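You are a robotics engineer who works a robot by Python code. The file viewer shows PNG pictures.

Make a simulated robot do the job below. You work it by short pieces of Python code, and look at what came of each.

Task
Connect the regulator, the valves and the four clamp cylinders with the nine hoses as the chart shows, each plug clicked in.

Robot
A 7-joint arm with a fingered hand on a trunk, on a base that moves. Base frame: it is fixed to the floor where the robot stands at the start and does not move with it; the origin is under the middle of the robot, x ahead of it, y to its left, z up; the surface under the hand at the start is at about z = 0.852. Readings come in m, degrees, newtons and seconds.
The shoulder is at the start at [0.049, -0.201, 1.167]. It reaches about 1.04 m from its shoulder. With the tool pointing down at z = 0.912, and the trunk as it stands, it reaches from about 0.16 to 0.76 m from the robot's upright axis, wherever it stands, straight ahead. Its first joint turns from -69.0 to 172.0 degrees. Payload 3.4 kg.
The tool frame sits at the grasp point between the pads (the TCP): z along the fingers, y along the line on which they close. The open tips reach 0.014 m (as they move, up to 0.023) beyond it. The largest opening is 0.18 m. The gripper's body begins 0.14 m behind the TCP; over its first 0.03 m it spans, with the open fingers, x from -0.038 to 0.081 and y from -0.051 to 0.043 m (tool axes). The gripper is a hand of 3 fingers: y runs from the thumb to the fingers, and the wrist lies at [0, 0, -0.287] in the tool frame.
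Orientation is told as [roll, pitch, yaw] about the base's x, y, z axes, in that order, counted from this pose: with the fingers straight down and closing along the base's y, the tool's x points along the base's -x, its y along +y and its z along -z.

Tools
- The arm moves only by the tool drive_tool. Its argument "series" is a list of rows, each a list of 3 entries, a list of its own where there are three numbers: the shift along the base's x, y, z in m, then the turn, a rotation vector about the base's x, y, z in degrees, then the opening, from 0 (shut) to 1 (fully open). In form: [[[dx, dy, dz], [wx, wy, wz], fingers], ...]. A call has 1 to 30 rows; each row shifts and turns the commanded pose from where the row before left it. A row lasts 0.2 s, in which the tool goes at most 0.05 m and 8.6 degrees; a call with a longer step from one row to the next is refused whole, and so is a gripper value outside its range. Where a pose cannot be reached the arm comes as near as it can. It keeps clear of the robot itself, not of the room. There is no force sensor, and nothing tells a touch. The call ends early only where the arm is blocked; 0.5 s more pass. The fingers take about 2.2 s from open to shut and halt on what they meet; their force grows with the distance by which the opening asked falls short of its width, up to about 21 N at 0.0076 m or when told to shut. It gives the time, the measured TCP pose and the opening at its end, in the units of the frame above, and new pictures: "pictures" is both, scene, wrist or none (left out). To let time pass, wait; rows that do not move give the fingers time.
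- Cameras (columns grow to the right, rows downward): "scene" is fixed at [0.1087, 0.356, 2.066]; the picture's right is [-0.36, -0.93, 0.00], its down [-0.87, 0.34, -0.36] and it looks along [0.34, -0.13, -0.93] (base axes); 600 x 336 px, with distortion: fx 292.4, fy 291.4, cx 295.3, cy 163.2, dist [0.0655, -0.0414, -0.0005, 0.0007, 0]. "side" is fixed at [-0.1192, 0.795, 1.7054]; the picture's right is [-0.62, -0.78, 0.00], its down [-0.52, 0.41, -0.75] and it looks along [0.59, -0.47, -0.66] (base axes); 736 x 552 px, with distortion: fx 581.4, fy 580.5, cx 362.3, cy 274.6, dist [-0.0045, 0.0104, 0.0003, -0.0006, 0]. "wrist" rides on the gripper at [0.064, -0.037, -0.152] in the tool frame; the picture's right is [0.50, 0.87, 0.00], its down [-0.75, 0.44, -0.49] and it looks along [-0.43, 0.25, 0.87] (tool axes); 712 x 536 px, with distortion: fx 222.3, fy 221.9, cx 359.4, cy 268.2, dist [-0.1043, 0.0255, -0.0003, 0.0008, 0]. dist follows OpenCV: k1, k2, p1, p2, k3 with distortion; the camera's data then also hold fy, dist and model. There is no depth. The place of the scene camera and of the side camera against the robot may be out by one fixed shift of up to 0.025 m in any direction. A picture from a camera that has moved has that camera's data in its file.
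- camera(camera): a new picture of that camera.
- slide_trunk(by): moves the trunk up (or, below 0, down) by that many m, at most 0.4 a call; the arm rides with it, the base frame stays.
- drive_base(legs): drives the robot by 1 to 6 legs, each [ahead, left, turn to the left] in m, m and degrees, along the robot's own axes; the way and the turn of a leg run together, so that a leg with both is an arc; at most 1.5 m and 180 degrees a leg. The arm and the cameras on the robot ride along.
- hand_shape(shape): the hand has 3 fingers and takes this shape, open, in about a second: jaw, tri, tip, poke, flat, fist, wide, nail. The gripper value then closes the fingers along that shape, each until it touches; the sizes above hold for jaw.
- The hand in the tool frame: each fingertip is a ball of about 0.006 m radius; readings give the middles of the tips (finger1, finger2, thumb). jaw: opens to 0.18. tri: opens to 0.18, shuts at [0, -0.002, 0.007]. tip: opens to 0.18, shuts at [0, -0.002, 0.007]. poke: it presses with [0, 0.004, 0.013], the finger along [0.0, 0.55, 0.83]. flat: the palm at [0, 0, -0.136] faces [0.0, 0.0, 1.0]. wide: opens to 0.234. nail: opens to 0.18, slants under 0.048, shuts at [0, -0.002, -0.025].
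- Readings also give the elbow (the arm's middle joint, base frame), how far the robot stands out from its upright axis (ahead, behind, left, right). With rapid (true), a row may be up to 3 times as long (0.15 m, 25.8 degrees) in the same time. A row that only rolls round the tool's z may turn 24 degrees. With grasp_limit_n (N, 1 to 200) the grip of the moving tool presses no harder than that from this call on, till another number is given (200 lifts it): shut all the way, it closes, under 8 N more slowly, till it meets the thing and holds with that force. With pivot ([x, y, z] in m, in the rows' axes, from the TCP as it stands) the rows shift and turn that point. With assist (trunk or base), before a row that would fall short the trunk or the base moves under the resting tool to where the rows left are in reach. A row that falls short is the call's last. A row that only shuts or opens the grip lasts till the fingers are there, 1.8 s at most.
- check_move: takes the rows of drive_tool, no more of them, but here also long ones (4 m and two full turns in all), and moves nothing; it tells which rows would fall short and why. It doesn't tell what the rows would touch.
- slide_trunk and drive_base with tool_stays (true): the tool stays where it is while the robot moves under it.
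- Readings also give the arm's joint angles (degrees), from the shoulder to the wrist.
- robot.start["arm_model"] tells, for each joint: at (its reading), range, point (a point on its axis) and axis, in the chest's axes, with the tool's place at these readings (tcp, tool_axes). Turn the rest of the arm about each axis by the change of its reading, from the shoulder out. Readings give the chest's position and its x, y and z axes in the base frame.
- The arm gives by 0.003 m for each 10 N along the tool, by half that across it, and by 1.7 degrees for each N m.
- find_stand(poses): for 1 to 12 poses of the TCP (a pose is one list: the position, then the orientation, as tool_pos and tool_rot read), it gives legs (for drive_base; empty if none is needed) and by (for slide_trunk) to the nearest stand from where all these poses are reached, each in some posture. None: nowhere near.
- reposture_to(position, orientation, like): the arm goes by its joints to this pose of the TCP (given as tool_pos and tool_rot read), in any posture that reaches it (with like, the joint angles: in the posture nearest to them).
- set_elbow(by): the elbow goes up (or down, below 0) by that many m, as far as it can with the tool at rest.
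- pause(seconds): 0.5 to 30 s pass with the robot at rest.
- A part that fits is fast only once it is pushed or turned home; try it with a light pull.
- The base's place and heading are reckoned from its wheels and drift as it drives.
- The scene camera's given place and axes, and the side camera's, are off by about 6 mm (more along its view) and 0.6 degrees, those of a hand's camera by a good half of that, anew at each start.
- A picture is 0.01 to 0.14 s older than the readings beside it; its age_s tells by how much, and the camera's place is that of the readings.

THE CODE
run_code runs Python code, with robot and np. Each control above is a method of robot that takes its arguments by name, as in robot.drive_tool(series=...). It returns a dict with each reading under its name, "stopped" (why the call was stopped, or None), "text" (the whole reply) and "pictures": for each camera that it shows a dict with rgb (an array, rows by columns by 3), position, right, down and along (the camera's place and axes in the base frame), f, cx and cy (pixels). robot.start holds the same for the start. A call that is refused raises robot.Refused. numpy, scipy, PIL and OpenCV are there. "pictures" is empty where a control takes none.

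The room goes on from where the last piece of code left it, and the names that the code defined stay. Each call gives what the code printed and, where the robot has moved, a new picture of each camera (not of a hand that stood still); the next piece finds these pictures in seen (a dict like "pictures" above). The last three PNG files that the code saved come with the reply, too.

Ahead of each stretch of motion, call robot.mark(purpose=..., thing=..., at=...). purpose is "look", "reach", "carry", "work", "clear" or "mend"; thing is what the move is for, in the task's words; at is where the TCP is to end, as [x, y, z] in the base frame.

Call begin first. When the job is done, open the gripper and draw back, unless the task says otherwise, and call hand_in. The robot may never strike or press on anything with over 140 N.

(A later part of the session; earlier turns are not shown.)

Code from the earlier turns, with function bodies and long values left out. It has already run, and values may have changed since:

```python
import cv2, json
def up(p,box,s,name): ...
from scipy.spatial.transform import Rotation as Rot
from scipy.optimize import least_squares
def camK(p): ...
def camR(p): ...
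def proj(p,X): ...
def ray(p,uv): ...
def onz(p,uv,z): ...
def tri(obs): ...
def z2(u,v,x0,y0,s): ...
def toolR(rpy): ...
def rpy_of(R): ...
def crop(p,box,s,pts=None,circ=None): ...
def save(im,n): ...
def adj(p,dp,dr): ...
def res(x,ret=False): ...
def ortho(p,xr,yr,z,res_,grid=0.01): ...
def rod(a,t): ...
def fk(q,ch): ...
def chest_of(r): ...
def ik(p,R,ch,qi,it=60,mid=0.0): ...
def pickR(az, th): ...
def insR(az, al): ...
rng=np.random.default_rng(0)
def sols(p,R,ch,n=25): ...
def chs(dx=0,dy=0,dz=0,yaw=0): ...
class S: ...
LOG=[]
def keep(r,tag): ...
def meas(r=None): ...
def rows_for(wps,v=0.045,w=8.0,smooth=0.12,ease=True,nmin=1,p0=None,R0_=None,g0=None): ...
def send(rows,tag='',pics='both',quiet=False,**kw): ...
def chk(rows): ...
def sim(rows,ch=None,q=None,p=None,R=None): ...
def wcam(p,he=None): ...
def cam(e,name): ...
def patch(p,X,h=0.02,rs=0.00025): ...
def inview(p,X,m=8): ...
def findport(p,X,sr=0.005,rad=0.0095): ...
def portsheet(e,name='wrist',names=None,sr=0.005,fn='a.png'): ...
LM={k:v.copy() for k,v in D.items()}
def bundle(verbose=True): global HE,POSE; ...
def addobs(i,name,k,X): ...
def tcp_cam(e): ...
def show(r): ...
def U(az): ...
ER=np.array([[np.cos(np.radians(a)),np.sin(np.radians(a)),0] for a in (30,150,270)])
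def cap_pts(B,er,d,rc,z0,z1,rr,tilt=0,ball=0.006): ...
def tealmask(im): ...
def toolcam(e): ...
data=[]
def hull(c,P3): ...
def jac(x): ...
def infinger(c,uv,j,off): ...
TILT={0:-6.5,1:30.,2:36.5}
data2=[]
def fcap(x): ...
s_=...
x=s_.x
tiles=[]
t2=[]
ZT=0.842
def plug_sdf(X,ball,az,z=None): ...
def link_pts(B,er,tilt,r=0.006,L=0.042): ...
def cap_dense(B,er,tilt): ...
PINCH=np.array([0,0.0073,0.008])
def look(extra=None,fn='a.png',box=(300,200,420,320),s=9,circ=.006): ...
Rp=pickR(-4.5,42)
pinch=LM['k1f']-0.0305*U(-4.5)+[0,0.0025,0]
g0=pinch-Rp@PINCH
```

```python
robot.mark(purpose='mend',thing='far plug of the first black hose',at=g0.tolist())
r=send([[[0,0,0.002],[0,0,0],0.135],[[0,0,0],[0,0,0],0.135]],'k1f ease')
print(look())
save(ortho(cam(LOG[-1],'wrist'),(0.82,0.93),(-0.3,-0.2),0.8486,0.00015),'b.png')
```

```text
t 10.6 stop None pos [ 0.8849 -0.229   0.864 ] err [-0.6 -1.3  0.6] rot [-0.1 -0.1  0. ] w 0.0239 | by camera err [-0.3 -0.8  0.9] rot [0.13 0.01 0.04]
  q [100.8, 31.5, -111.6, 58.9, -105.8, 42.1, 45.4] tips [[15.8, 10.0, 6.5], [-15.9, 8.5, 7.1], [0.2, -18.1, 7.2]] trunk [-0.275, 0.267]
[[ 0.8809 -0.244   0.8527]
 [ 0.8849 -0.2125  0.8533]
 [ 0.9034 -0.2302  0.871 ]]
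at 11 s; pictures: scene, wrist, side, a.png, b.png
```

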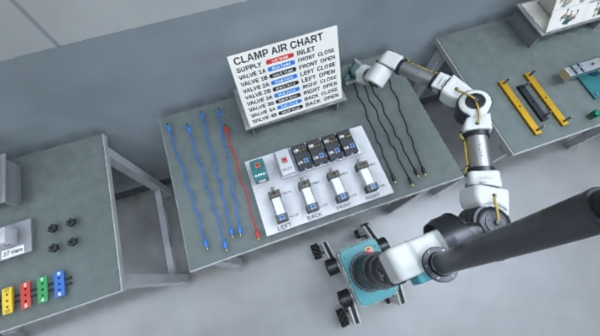

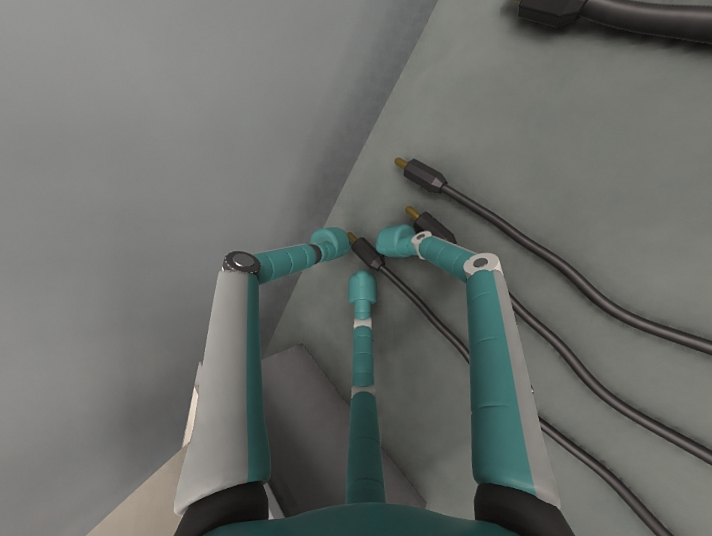

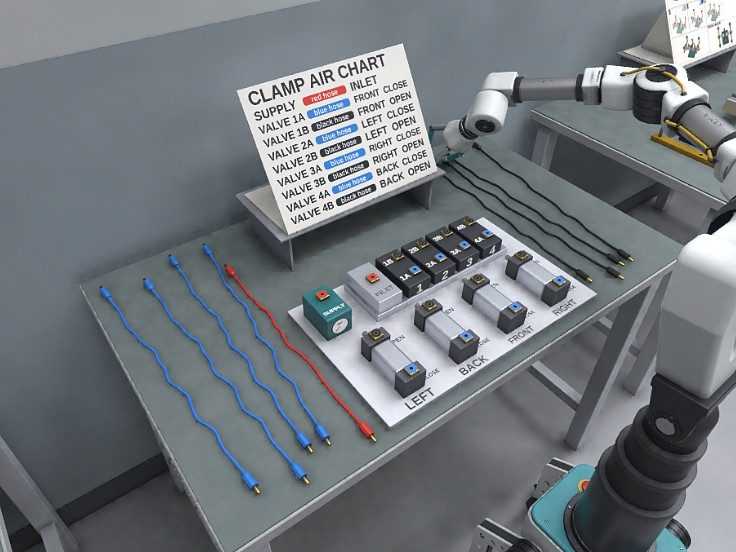

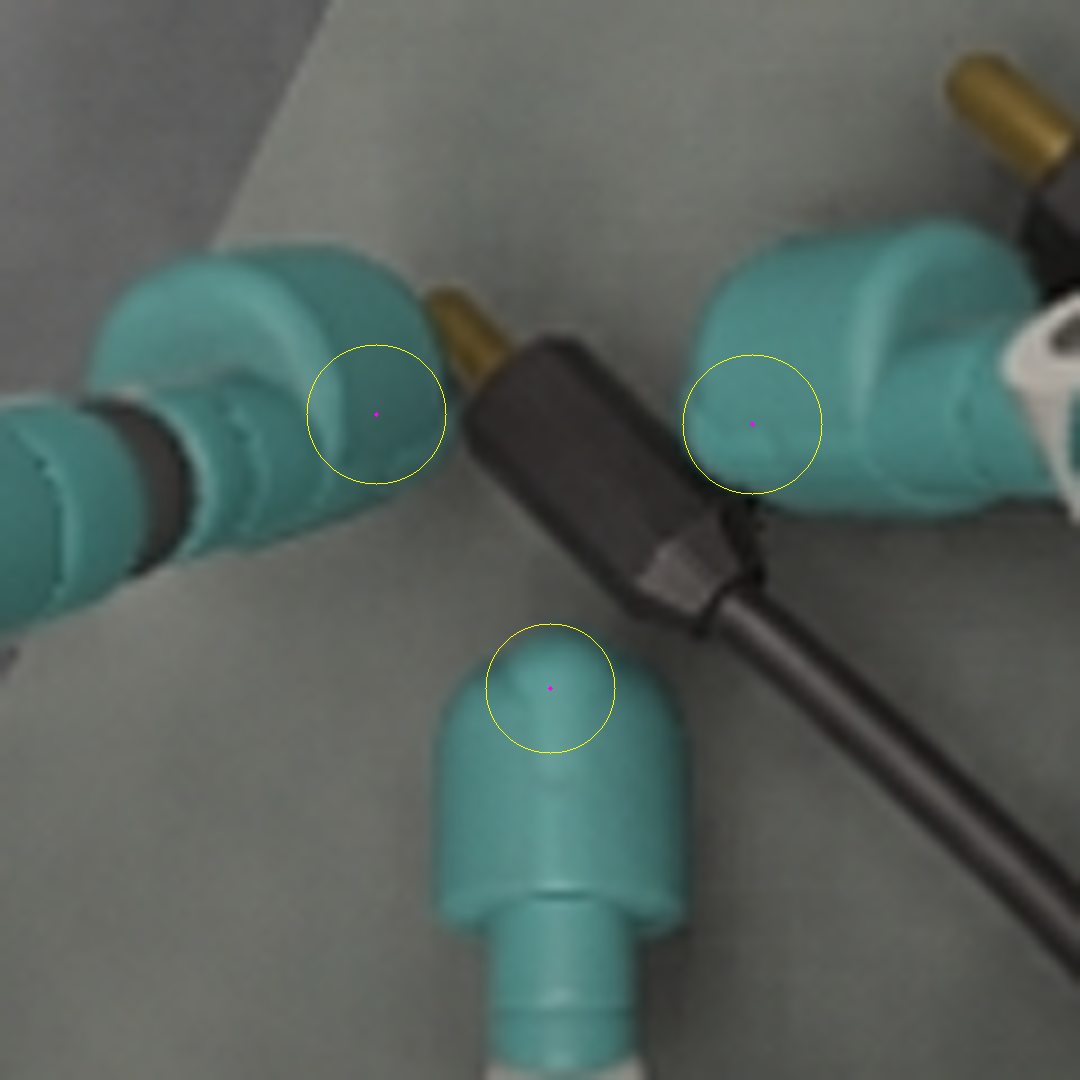

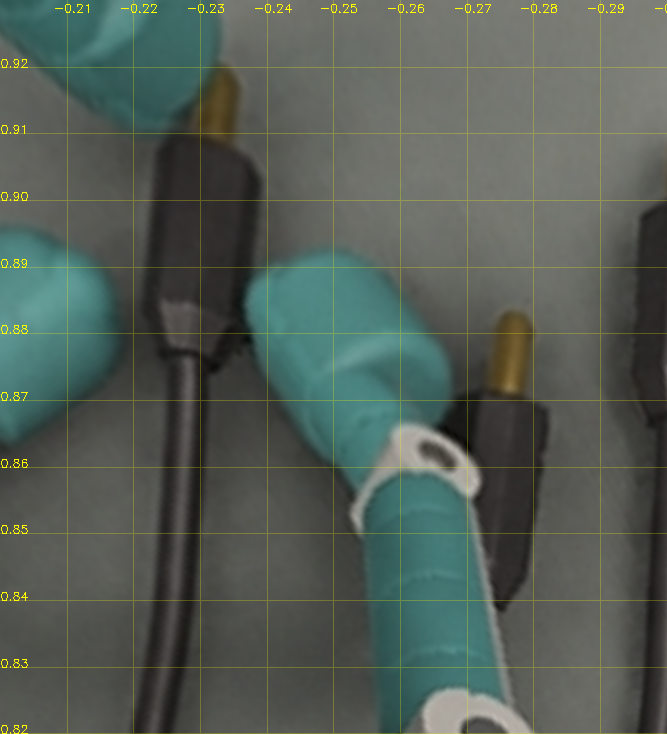

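```python
robot.mark(purpose='reach',thing='far plug of the first black hose',at=(S.p+[0.002,-0.0015,-0.005]).tolist())
r=send([[[0.002,-0.0015,-0.0025],[0,0,0],0.135],[[0,0,-0.002],[0,0,0],0.135],[[0,0,-0.0005],[0,0,0],0.11],[[0,0,0],[0,0,0],0.0]],'k1f shut')
print(look())
```

```text
t 12.5 stop None pos [ 0.886  -0.2297  0.8598] err [-1.5 -0.5  1.4] rot [-0.1 -0.2  0. ] w 0.0136 | by camera err [-0.4  0.6  2.2] rot [ 0.25 -0.11 -0.01]
  q [100.2, 31.2, -111.5, 58.1, -105.8, 41.6, 45.1] tips [[9.5, -0.2, 4.1], [-8.5, 0.8, 4.9], [0.4, -1.0, 2.1]] trunk [-0.275, 0.267]
[[ 0.8893 -0.2383  0.8576]
 [ 0.8905 -0.2203  0.8564]
 [ 0.8893 -0.2292  0.8597]]
at 13 s; pictures: scene, wrist, side, a.png
```

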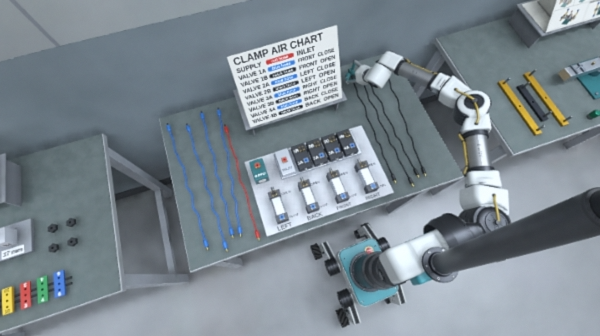

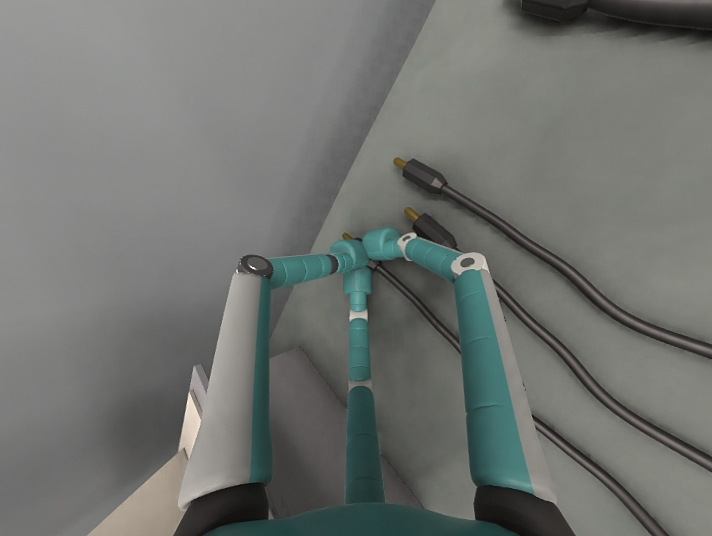

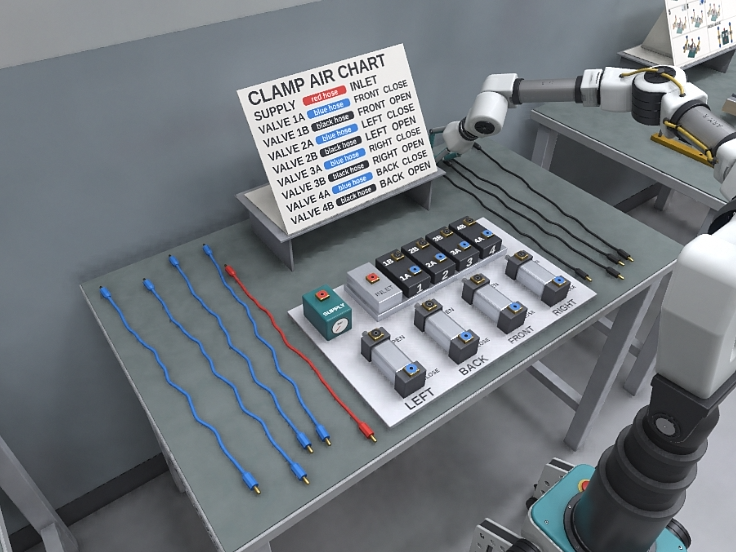

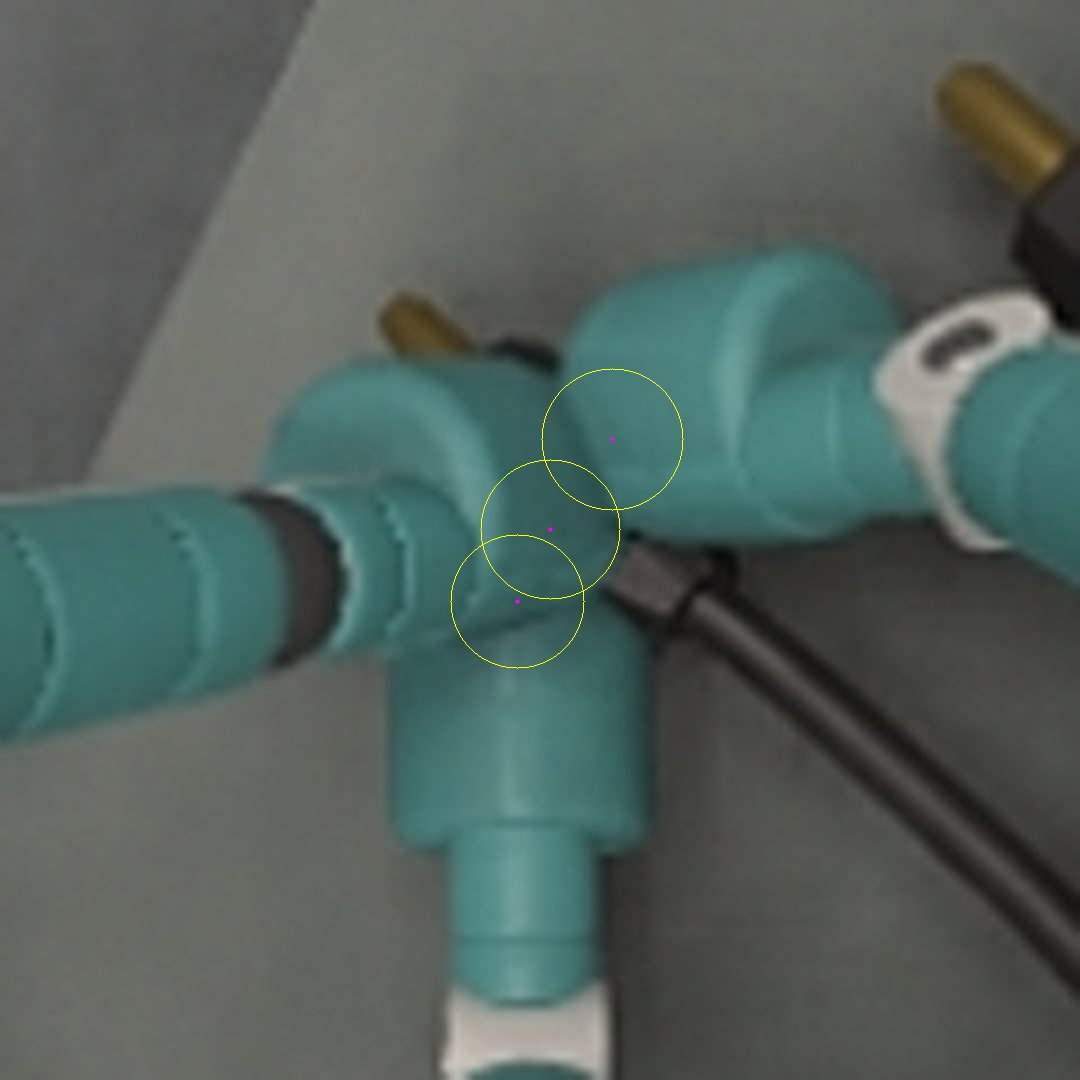

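```python
Rp=pickR(-5,47); pinch=np.array([0.8865,-0.2298,0.8482])
g0=pinch-Rp@np.array([0,0.0073,0.0075])
robot.mark(purpose='mend',thing='far plug of the first black hose',at=g0.tolist())
rows=[[[0,0,0.002],[0,0,0],0.145],[[0,0,0],[0,0,0],0.145]]
rows+=rows_for([(g0+[0,0,0.002],Rp,0.145,0.003)],nmin=3,p0=S.p+[0,0,0.002],g0=0.145)
r=send(rows,'k1f reopen')
print(look())
save(ortho(cam(LOG[-1],'wrist'),(0.82,0.93),(-0.3,-0.2),0.8486,0.00015),'b.png')
```

```text
t 14.1 stop None pos [ 0.8844 -0.2301  0.861 ] err [-1.6 -0.3  0.3] rot [-0.   0.   0.2] w 0.0252 | by camera err [ 0.1 -0.5  0.9] rot [0.1  0.08 0.16]
  q [102.5, 32.1, -115.7, 63.7, -114.4, 38.2, 56.9] tips [[16.6, 8.5, 7.8], [-17.1, 10.2, 7.3], [0.4, -18.9, 6.6]] trunk [-0.275, 0.267]
[[ 0.8846 -0.2468  0.8499]
 [ 0.8859 -0.213   0.8491]
 [ 0.9037 -0.2322  0.8708]]
at 14 s; pictures: scene, wrist, side, a.png, b.png
```

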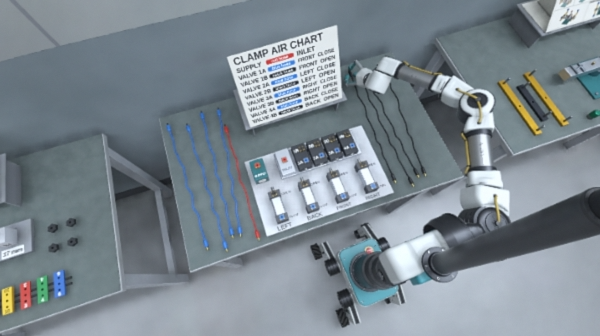

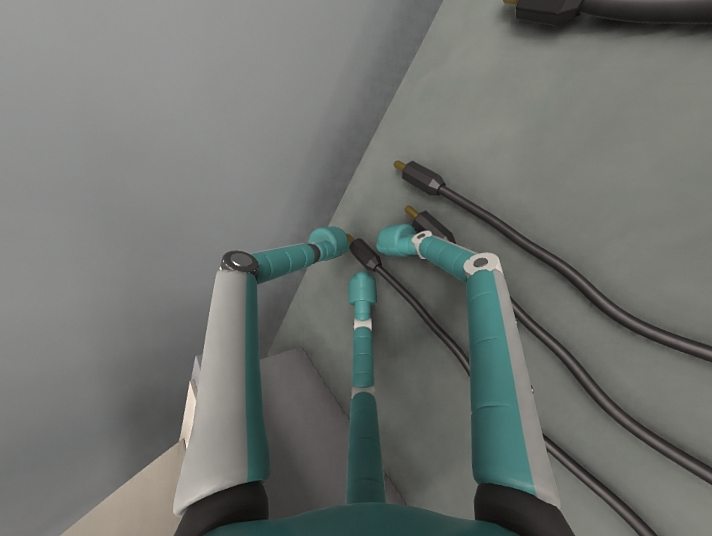

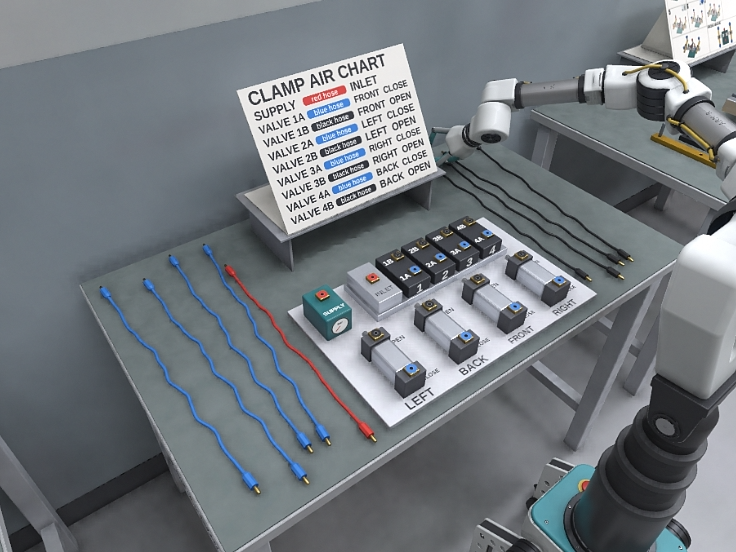

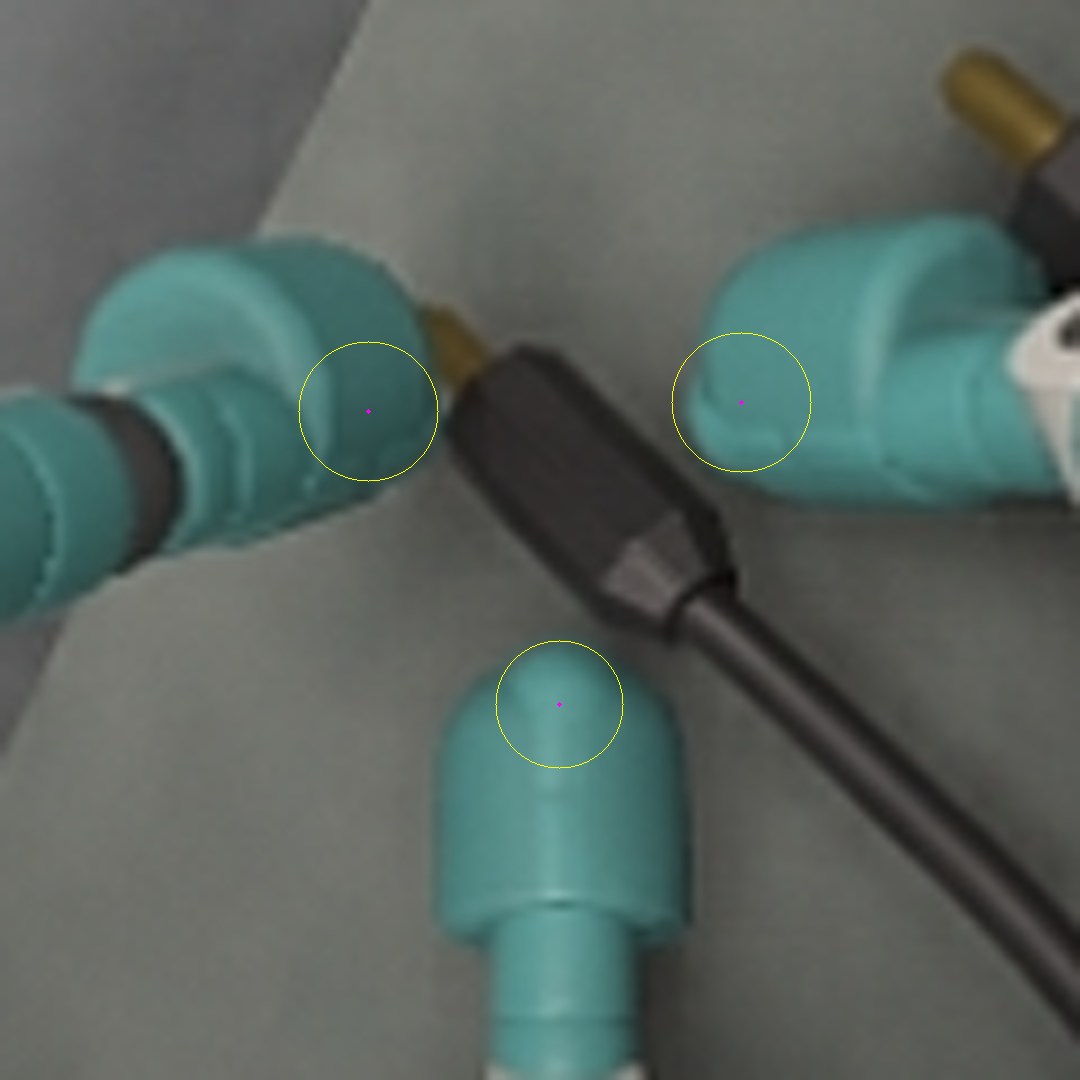

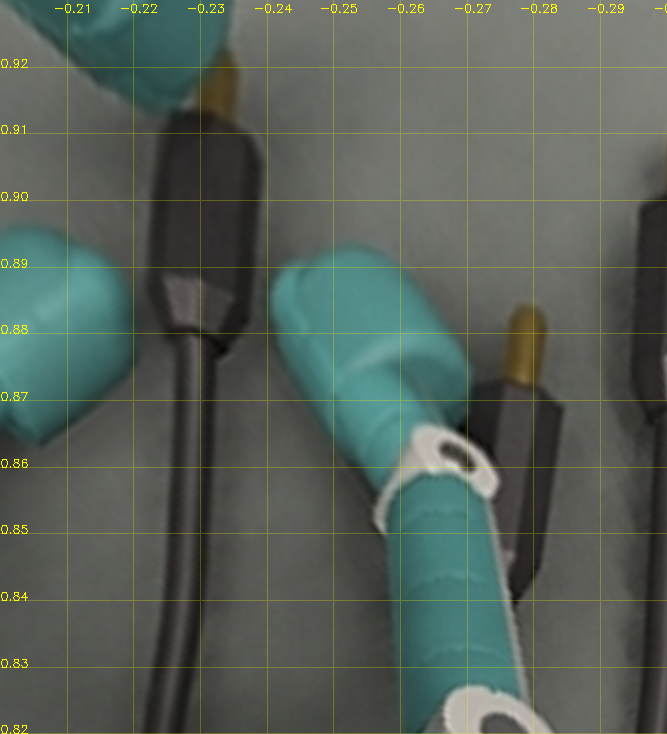

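```python
from scipy.optimize import minimize
from scipy.ndimage import map_coordinates
DIM=dict(a=0.0066,f=-0.012,b=-0.036,e=-0.042,ar=0.0042,rp=0.003)
def plug_model(ball,Rm,dim=None):
    # Rm columns: axis to the pin, side, top
    d=dim or DIM; an=np.radians(22.5+45*np.arange(8)); ring=np.c_[np.zeros(8),np.cos(an),np.sin(an)]/np.cos(np.radians(22.5))
    V=np.vstack([ring*d['a']+[d['f'],0,0],ring*d['a']+[d['b'],0,0],ring*d['ar']+[d['e'],0,0]])
    n=300; k=np.arange(n)+.5; ph=np.arccos(1-2*k/n); th=np.pi*(1+5**.5)*k; sp=np.c_[np.cos(ph),np.cos(th)*np.sin(ph),np.sin(th)*np.sin(ph)]*d['rp']
    a2=np.linspace(0,2*np.pi,24,endpoint=False)
    Pn=np.vstack([sp[sp[:,0]>-0.001],np.c_[np.full(24,d['f']),np.cos(a2)*d['rp'],np.sin(a2)*d['rp']]])
    return V@Rm.T+ball,Pn@Rm.T+ball
def lyingR(az,pitch=0,roll=0): return Rot.from_euler('ZYX',[az,pitch,roll],degrees=True).as_matrix()
def draw_plug(c,ball,Rm,box=None,s=10,dim=None,col=(255,255,0),im=None):
    V,Pn=plug_model(ball,Rm,dim); uv=proj(c,V)
    if box is None:
        m=proj(c,ball-0.02*Rm[:,0])[0].astype(int); box=(max(m[0]-40,0),max(m[1]-40,0),m[0]+40,m[1]+40)
    t=crop(c,box,s) if im is None else im; T=lambda q:((np.array(q)+.5-box[:2])*s-.5).round().astype(np.int32)
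    cv2.polylines(t,[T(hull(c,V)[:,0])],True,col,1); cv2.polylines(t,[T(hull(c,Pn)[:,0])],True,(0,255,0),1)
    for i in range(8):
        nrm=V[i]-V[:8].mean(0)
        if nrm@(c['position']-V[i])>0:
            cv2.polylines(t,[T(uv[[i,8+i,16+i]])],False,col,1)
            j=(i+1)%8
            if (V[j]-V[:8].mean(0))@(c['position']-V[j])>0: cv2.polylines(t,[T(uv[[8+i,8+j]])],False,col,1); cv2.polylines(t,[T(uv[[16+i,16+j]])],False,col,1)
    return t
def outline(h,step=0.7):
    h=h[:,0].astype(float); c=h.mean(0); P_=[];N_=[];W_=[]
    for a,b in zip(h,np.roll(h,-1,0)):
        L=np.linalg.norm(b-a)
        if L<1e-6: continue
        n=max(1,int(L/step)); t=(np.arange(n)+.5)/n; nn=np.array([b[1]-a[1],a[0]-b[0]])/L
        if nn@(a-c)<0: nn=-nn
        P_.append(a+t[:,None]*(b-a)); N_.append(np.tile(nn,(n,1))); W_.append(np.full(n,L/n))
    return np.vstack(P_),np.vstack(N_),np.concatenate(W_)
def feats(c,color):
    f=c['rgb'].astype(np.float32); r,g,b=f[...,0],f[...,1],f[...,2]; sm=r+g+b+30
    pin=(r-b)/sm*600-np.maximum(0,(r-g)/sm-0.09)*1200
    body={'k':-np.log(sm)*100,'b':(b-g)/sm*500,'r':(r-g)/sm*300}[color]
    teal=cv2.dilate((((g+b)/2-r)/sm>0.075).astype(np.uint8)&((b-g)/sm<0.035).astype(np.uint8),np.ones((3,3),np.uint8)).astype(np.float32)
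    return body,np.maximum(pin,0),teal
def plug_score(c,F,ball,Rm,dim=None,d=0.9):
    V,Pn=plug_model(ball,Rm,dim); hb=hull(c,V); hp=hull(c,Pn); tot=0
    sm=lambda A,q:map_coordinates(A,[q[:,1],q[:,0]],order=1,mode='nearest')
    q,n,w=outline(hb); ok=1-sm(F[2],q); tot+=(w*ok*np.clip(sm(F[0],q-d*n)-sm(F[0],q+d*n),-10,80)).sum()
    q,n,w=outline(hp); ok=np.array([cv2.pointPolygonTest(hb,(float(a),float(b)),True)<-1 for a,b in q]); tot+=(w*ok*np.clip(sm(F[1],q-d*n)-sm(F[1],q+d*n),-10,80)).sum()
    return tot
def fit_lying(c,xy,az,color,z=0.8484,roll=0,free_roll=False):
    F=feats(c,color); x=np.array([xy[0]*1e3,xy[1]*1e3,az/2,roll/8])
    mk=lambda x:(np.array([x[0]*1e-3,x[1]*1e-3,z])+0.0*U(0),lyingR(x[2]*2,0,x[3]*8 if free_roll else roll))
    for d,st in ((2.5,2.0),(0.9,0.7)):
        x=minimize(lambda x:-plug_score(c,F,*mk(x),d=d),x,method='Nelder-Mead',options=dict(initial_simplex=np.vstack([x,x+st*np.eye(4)]),xatol=.03,fatol=1,maxfev=250)).x
    return (*mk(x),x[2]*2)
tiles=[]
for i,xy,az in ((2,(0.8945,-0.4116),-10),(2,(0.9079,-0.304),-2),(3,(0.9079,-0.304),-2),(5,(0.9158,-0.2326),-4),(6,(0.9158,-0.2326),-5),(8,(0.918,-0.2326),-4)):
    c=cam(LOG[i],'wrist'); b,Rm,a=fit_lying(c,xy,az,'k'); print(i,b,round(a,1)); t=draw_plug(c,b,Rm,s=7); tiles.append(cv2.copyMakeBorder(t,0,560-t.shape[0],0,560-t.shape[1],0))
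save(np.vstack([np.hstack(tiles[:3]),np.hstack(tiles[3:])]),'a.png')
```

```text
2 [ 0.8946 -0.4116  0.8484] -10.4
2 [ 0.9081 -0.3037  0.8484] -2.9
3 [ 0.9091 -0.3041  0.8484] -2.6
5 [ 0.9172 -0.2326  0.8484] -5.7
6 [ 0.9175 -0.2328  0.8484] -6.4
8 [ 0.9201 -0.2327  0.8484] -4.9
at 14 s; pictures: a.png
```

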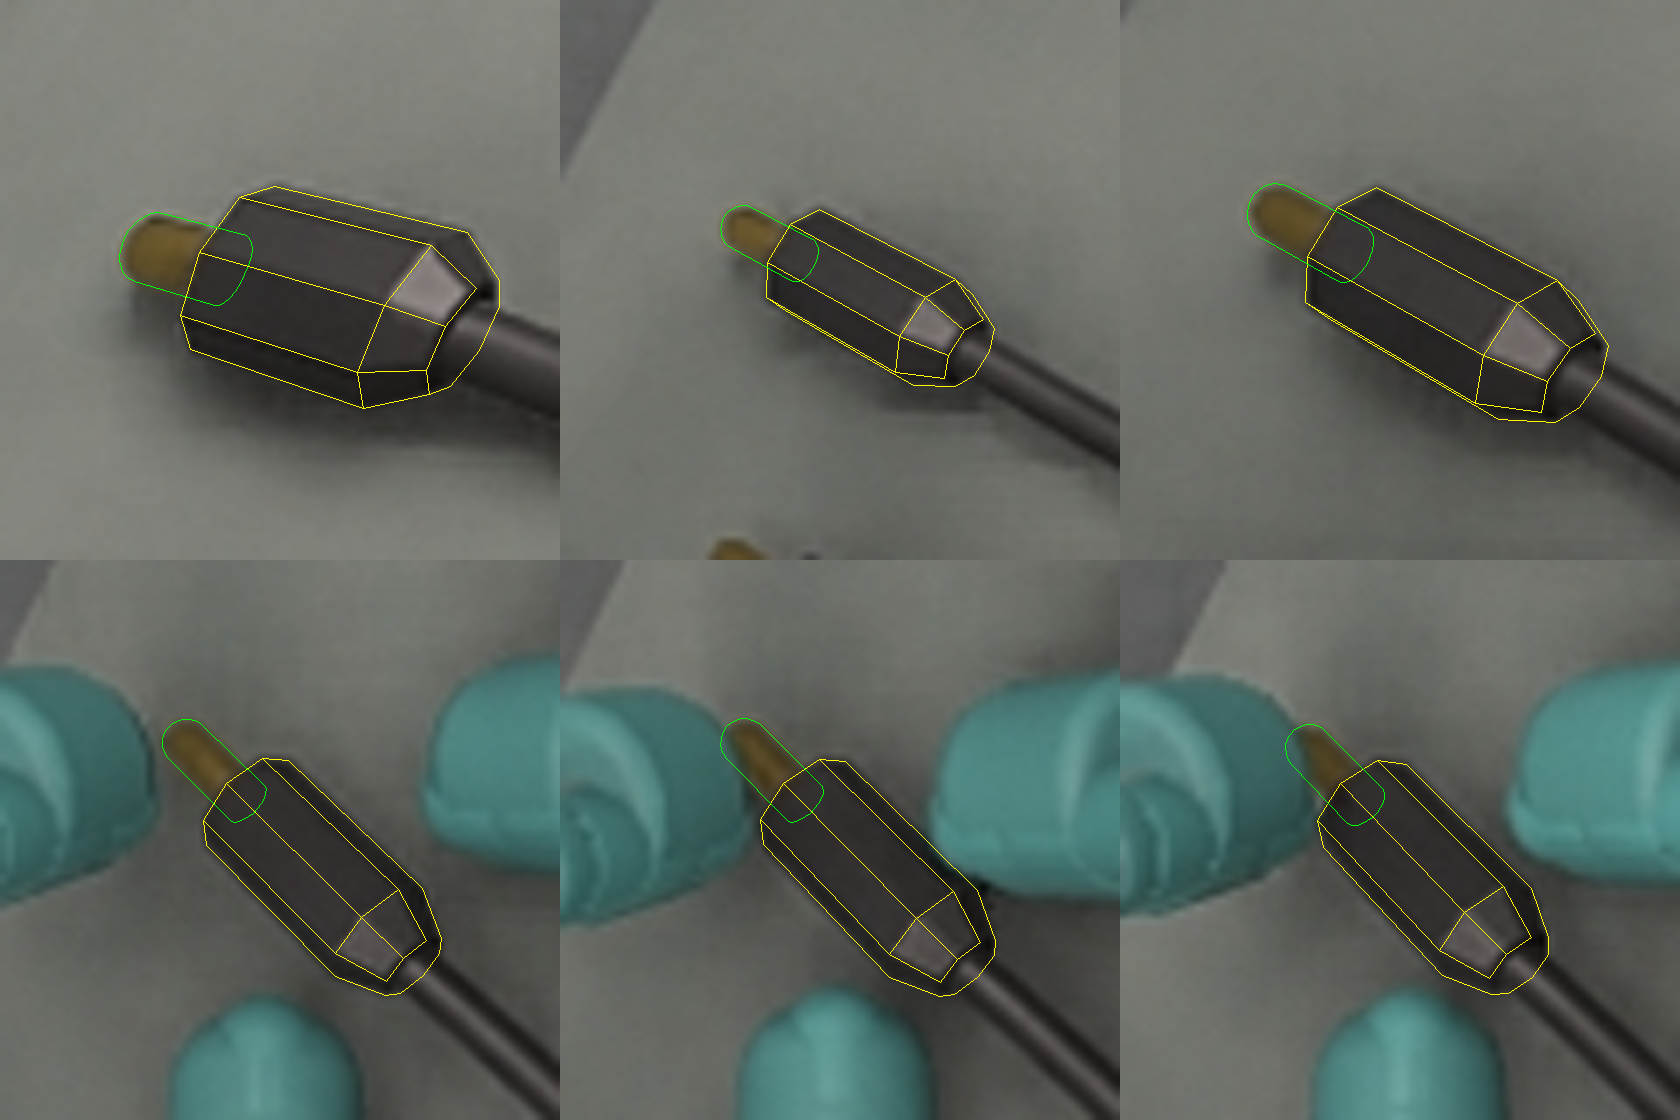

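```python
robot.mark(purpose='reach',thing='far plug of the first black hose',at=(S.p+[0.004,0,-0.0025]).tolist())
Z3=[0,0,0]
r=send([[[0.004,-0.0003,0],Z3,0.145],[[0,0,-0.0015],Z3,0.145],[[0,0,-0.001],Z3,0.145],[Z3,Z3,0.145],[Z3,Z3,0.12],[Z3,Z3,0.10],[Z3,Z3,0.075]],'k1f pinch')
print(look())
```

```text
t 16.9 stop None pos [ 0.8887 -0.2322  0.8591] err [-1.3 -2.1  0.9] rot [ 0.1 -0.   0.2] w 0.0177 | by camera err [-1.2 -1.6  0.4] rot [0.31 0.05 0.21]
  q [102.0, 31.8, -115.5, 62.7, -114.1, 37.8, 56.3] tips [[11.4, 4.0, 6.2], [-10.7, 3.2, 5.6], [-0.3, -7.7, 3.3]] trunk [-0.275, 0.267]
[[ 0.8897 -0.2431  0.8513]
 [ 0.8916 -0.2211  0.8525]
 [ 0.8965 -0.232   0.8619]]
at 17 s; pictures: scene, wrist, side, a.png
```

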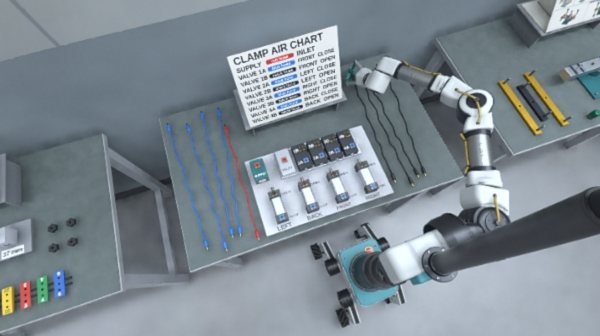

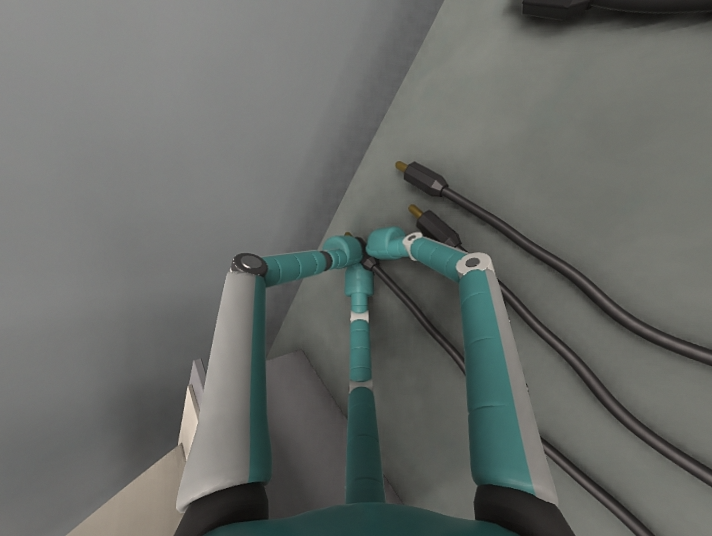

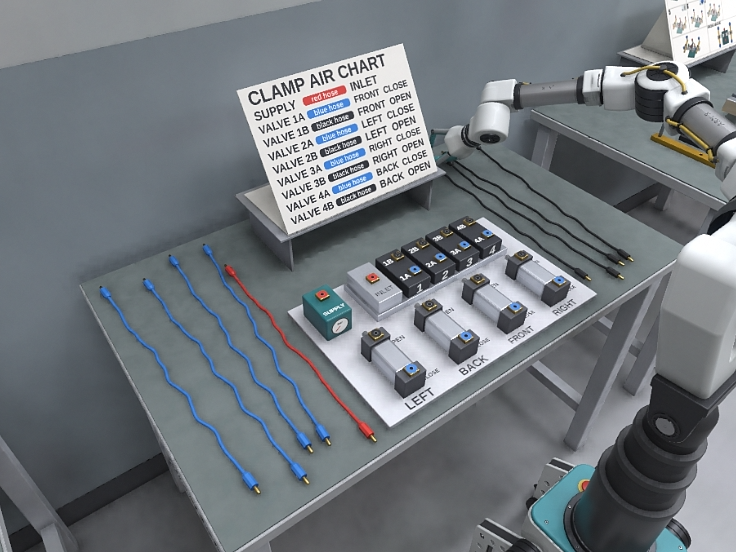

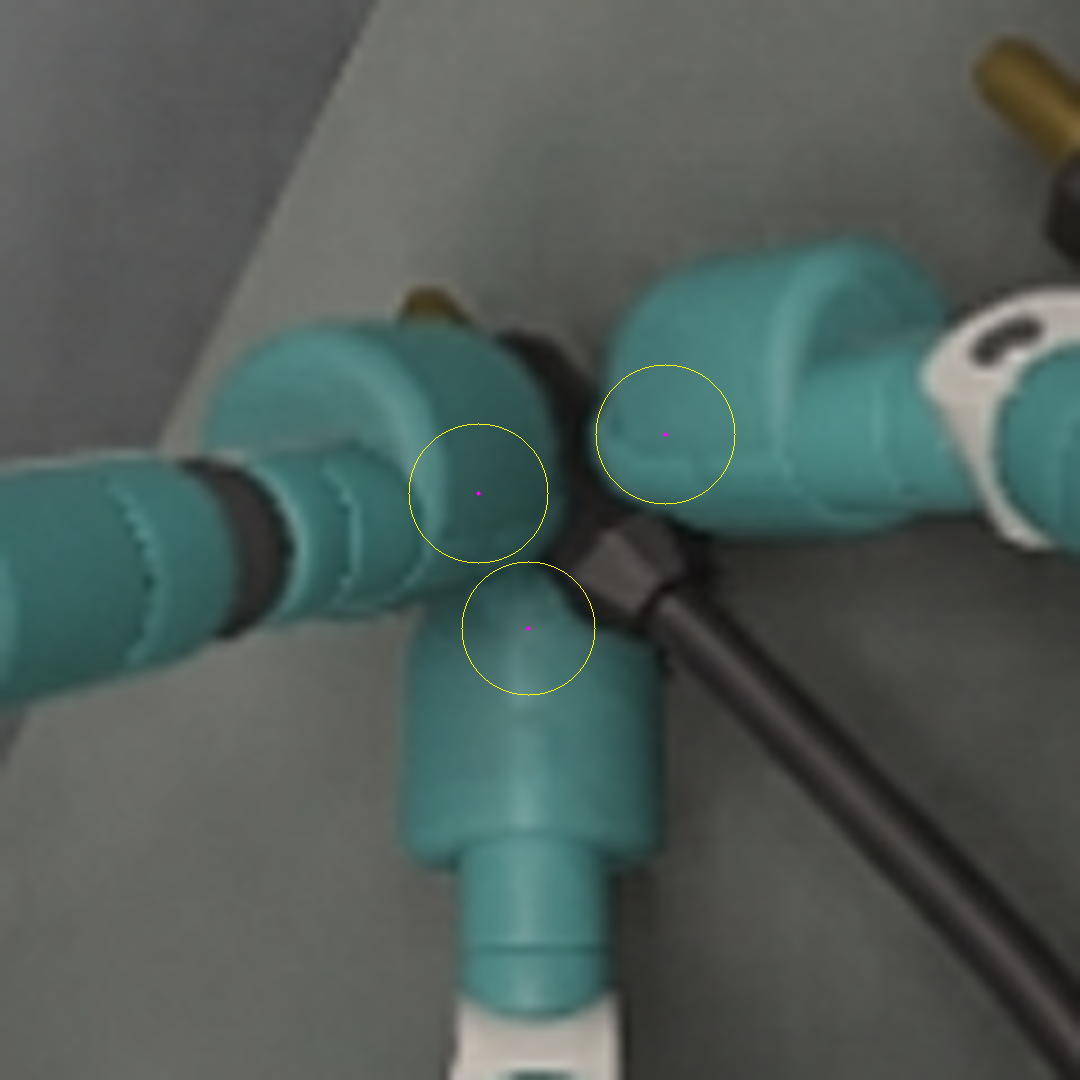

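```python
robot.mark(purpose='carry',thing='far plug of the first black hose',at=(S.p+[-0.01,0,0.04]).tolist())
r=send([[[0,0,0.005],Z3,0.075],[[-0.002,0,0.008],Z3,0.075],[[-0.004,0,0.012],Z3,0.075],[[-0.004,0,0.015],Z3,0.075]],'k1f lift')
print(look())
```

```text
t 18.4 stop None pos [ 0.8774 -0.2305  0.8946] err [-2.6 -0.4 -3.6] rot [ 0.1 -0.   0.2] w 0.0177 | by camera err [-2.2  1.2 -2.9] rot [ 0.29 -0.02  0.17]
  q [105.5, 34.0, -114.7, 67.3, -113.7, 41.2, 56.2] tips [[11.4, 4.0, 6.2], [-10.7, 3.2, 5.6], [-0.3, -7.7, 3.3]] trunk [-0.275, 0.267]
[[ 0.8787 -0.2404  0.888 ]
 [ 0.8806 -0.2184  0.8891]
 [ 0.8855 -0.2293  0.8986]]
at 18 s; pictures: scene, wrist, side, a.png
```

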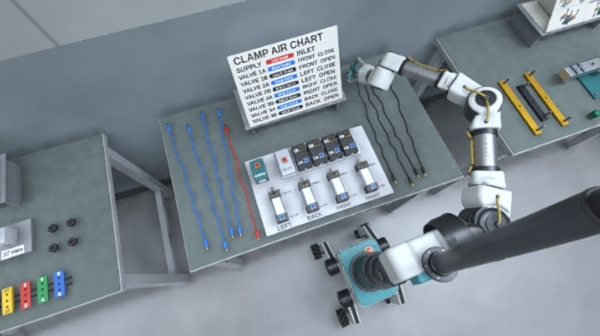

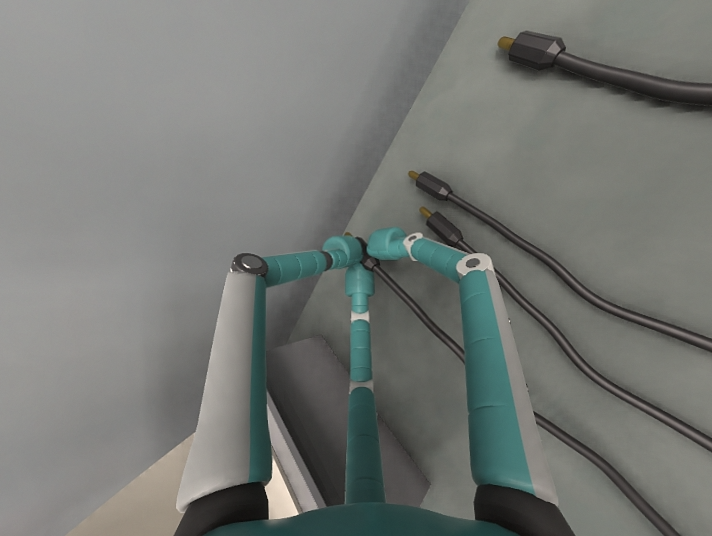

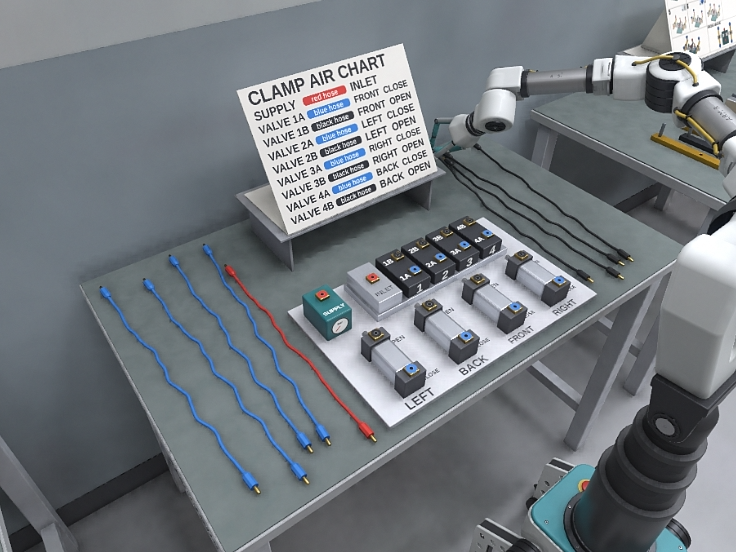

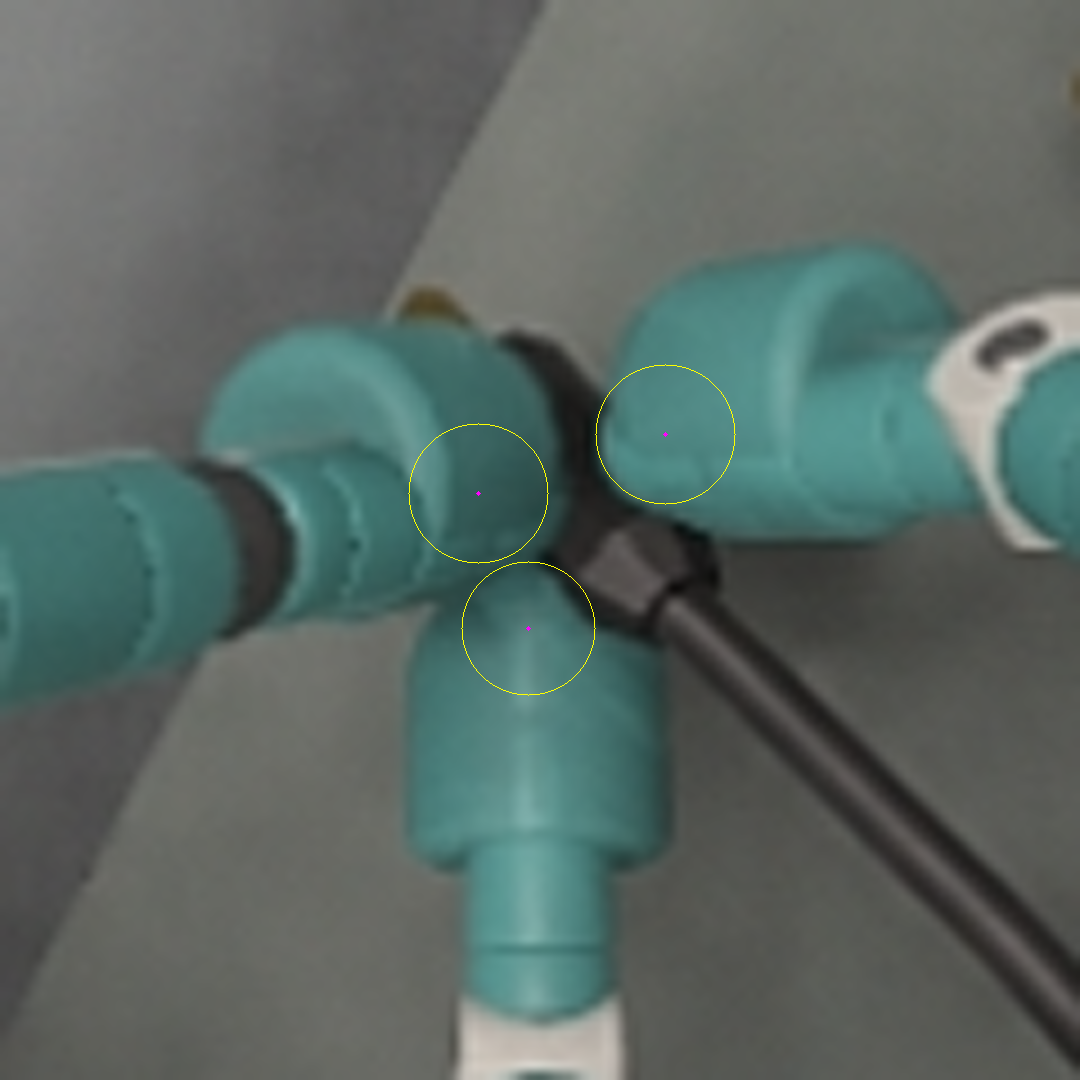

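```python
r=robot.camera(camera='wrist'); print(r['text']); 
def inhandR(al,yaw=0,roll=0):
    # plug axes in the tool frame: axis, side, top(thumb side)
    a=np.radians(al); u=np.array([0,-np.sin(a),np.cos(a)]); top=np.array([0,-np.cos(a),-np.sin(a)]); B=np.c_[u,np.cross(top,u),top]
    return B@Rot.from_euler('ZX',[yaw,roll],degrees=True).as_matrix()
def hand_pose(x,T):
    # x: along (mm from pinch to pin ball), up offset, side offset, alpha, yaw, roll
    Rm=inhandR(x[3],x[4],x[5]); mid=(T[0]+T[1])/2
    return mid+1e-3*(x[0]*Rm[:,0]+x[1]*Rm[:,2]+x[2]*Rm[:,1]),Rm
def fit_hand(e,color,x0=(29,-1,0,41,0,0),others=(),fn='a.png'):
    c=toolcam(e); T=np.array(e['r']['fingertips']); F=feats(c,color); sc_=np.array([1,1,1,2,2,6.])
    def cost(y,d):
        x=y*sc_; b,Rm=hand_pose(x,T); th=(T[2]-b)@Rm[:,2]*1e3
        return -plug_score(c,F,b,Rm,d=d)+25*((x[2]/0.5)**2+(x[4]/3)**2+(x[5]/8)**2+((x[1]+0.5)/1.5)**2+(min(th-11.6,0)/0.8)**2)
    best=None
    for k in range(4):
        y=np.array(x0,float)/sc_+(rng.normal(size=6)*0.7 if k else 0)
        for d,st in ((1.8,1.5),(0.9,0.5)):
            o=minimize(cost,y,args=(d,),method='Nelder-Mead',options=dict(initial_simplex=np.vstack([y,y+st*np.eye(6)]),xatol=.03,fatol=1,maxfev=400)); y=o.x
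        b,Rm=hand_pose(y*sc_,T); print(' ',round(o.fun),(y*sc_).round(1),'ball',(b*1e3).round(1),'thumb gap %.1f'%((T[2]-b)@Rm[:,2]*1e3))
        if best is None or o.fun<best[0]: best=(o.fun,y*sc_)
    b,Rm=hand_pose(best[1],T); bx=(325,215,400,290)
    save(np.hstack([draw_plug(c,b,Rm,bx,10),crop(c,bx,10)]),fn); return b,Rm
hb,hR=fit_hand(LOG[-1],'k')
```

```text
taken
  -1716 [31.  -1.6 -0.4 39.8 -2.3  4.2] ball [  1.9 -15.   30.8] thumb gap 11.8
  -1726 [32.3 -2.5 -0.4 39.3 -0.3 -6.8] ball [  1.2 -15.   32.4] thumb gap 12.9
  -1724 [32.2 -2.5 -0.3 39.2 -0.3 -8. ] ball [  1.2 -14.9  32.4] thumb gap 12.9
  -1726 [32.3 -2.5 -0.4 39.3 -0.3 -6.6] ball [  1.2 -15.   32.4] thumb gap 12.9
at 18 s; pictures: a.png
```

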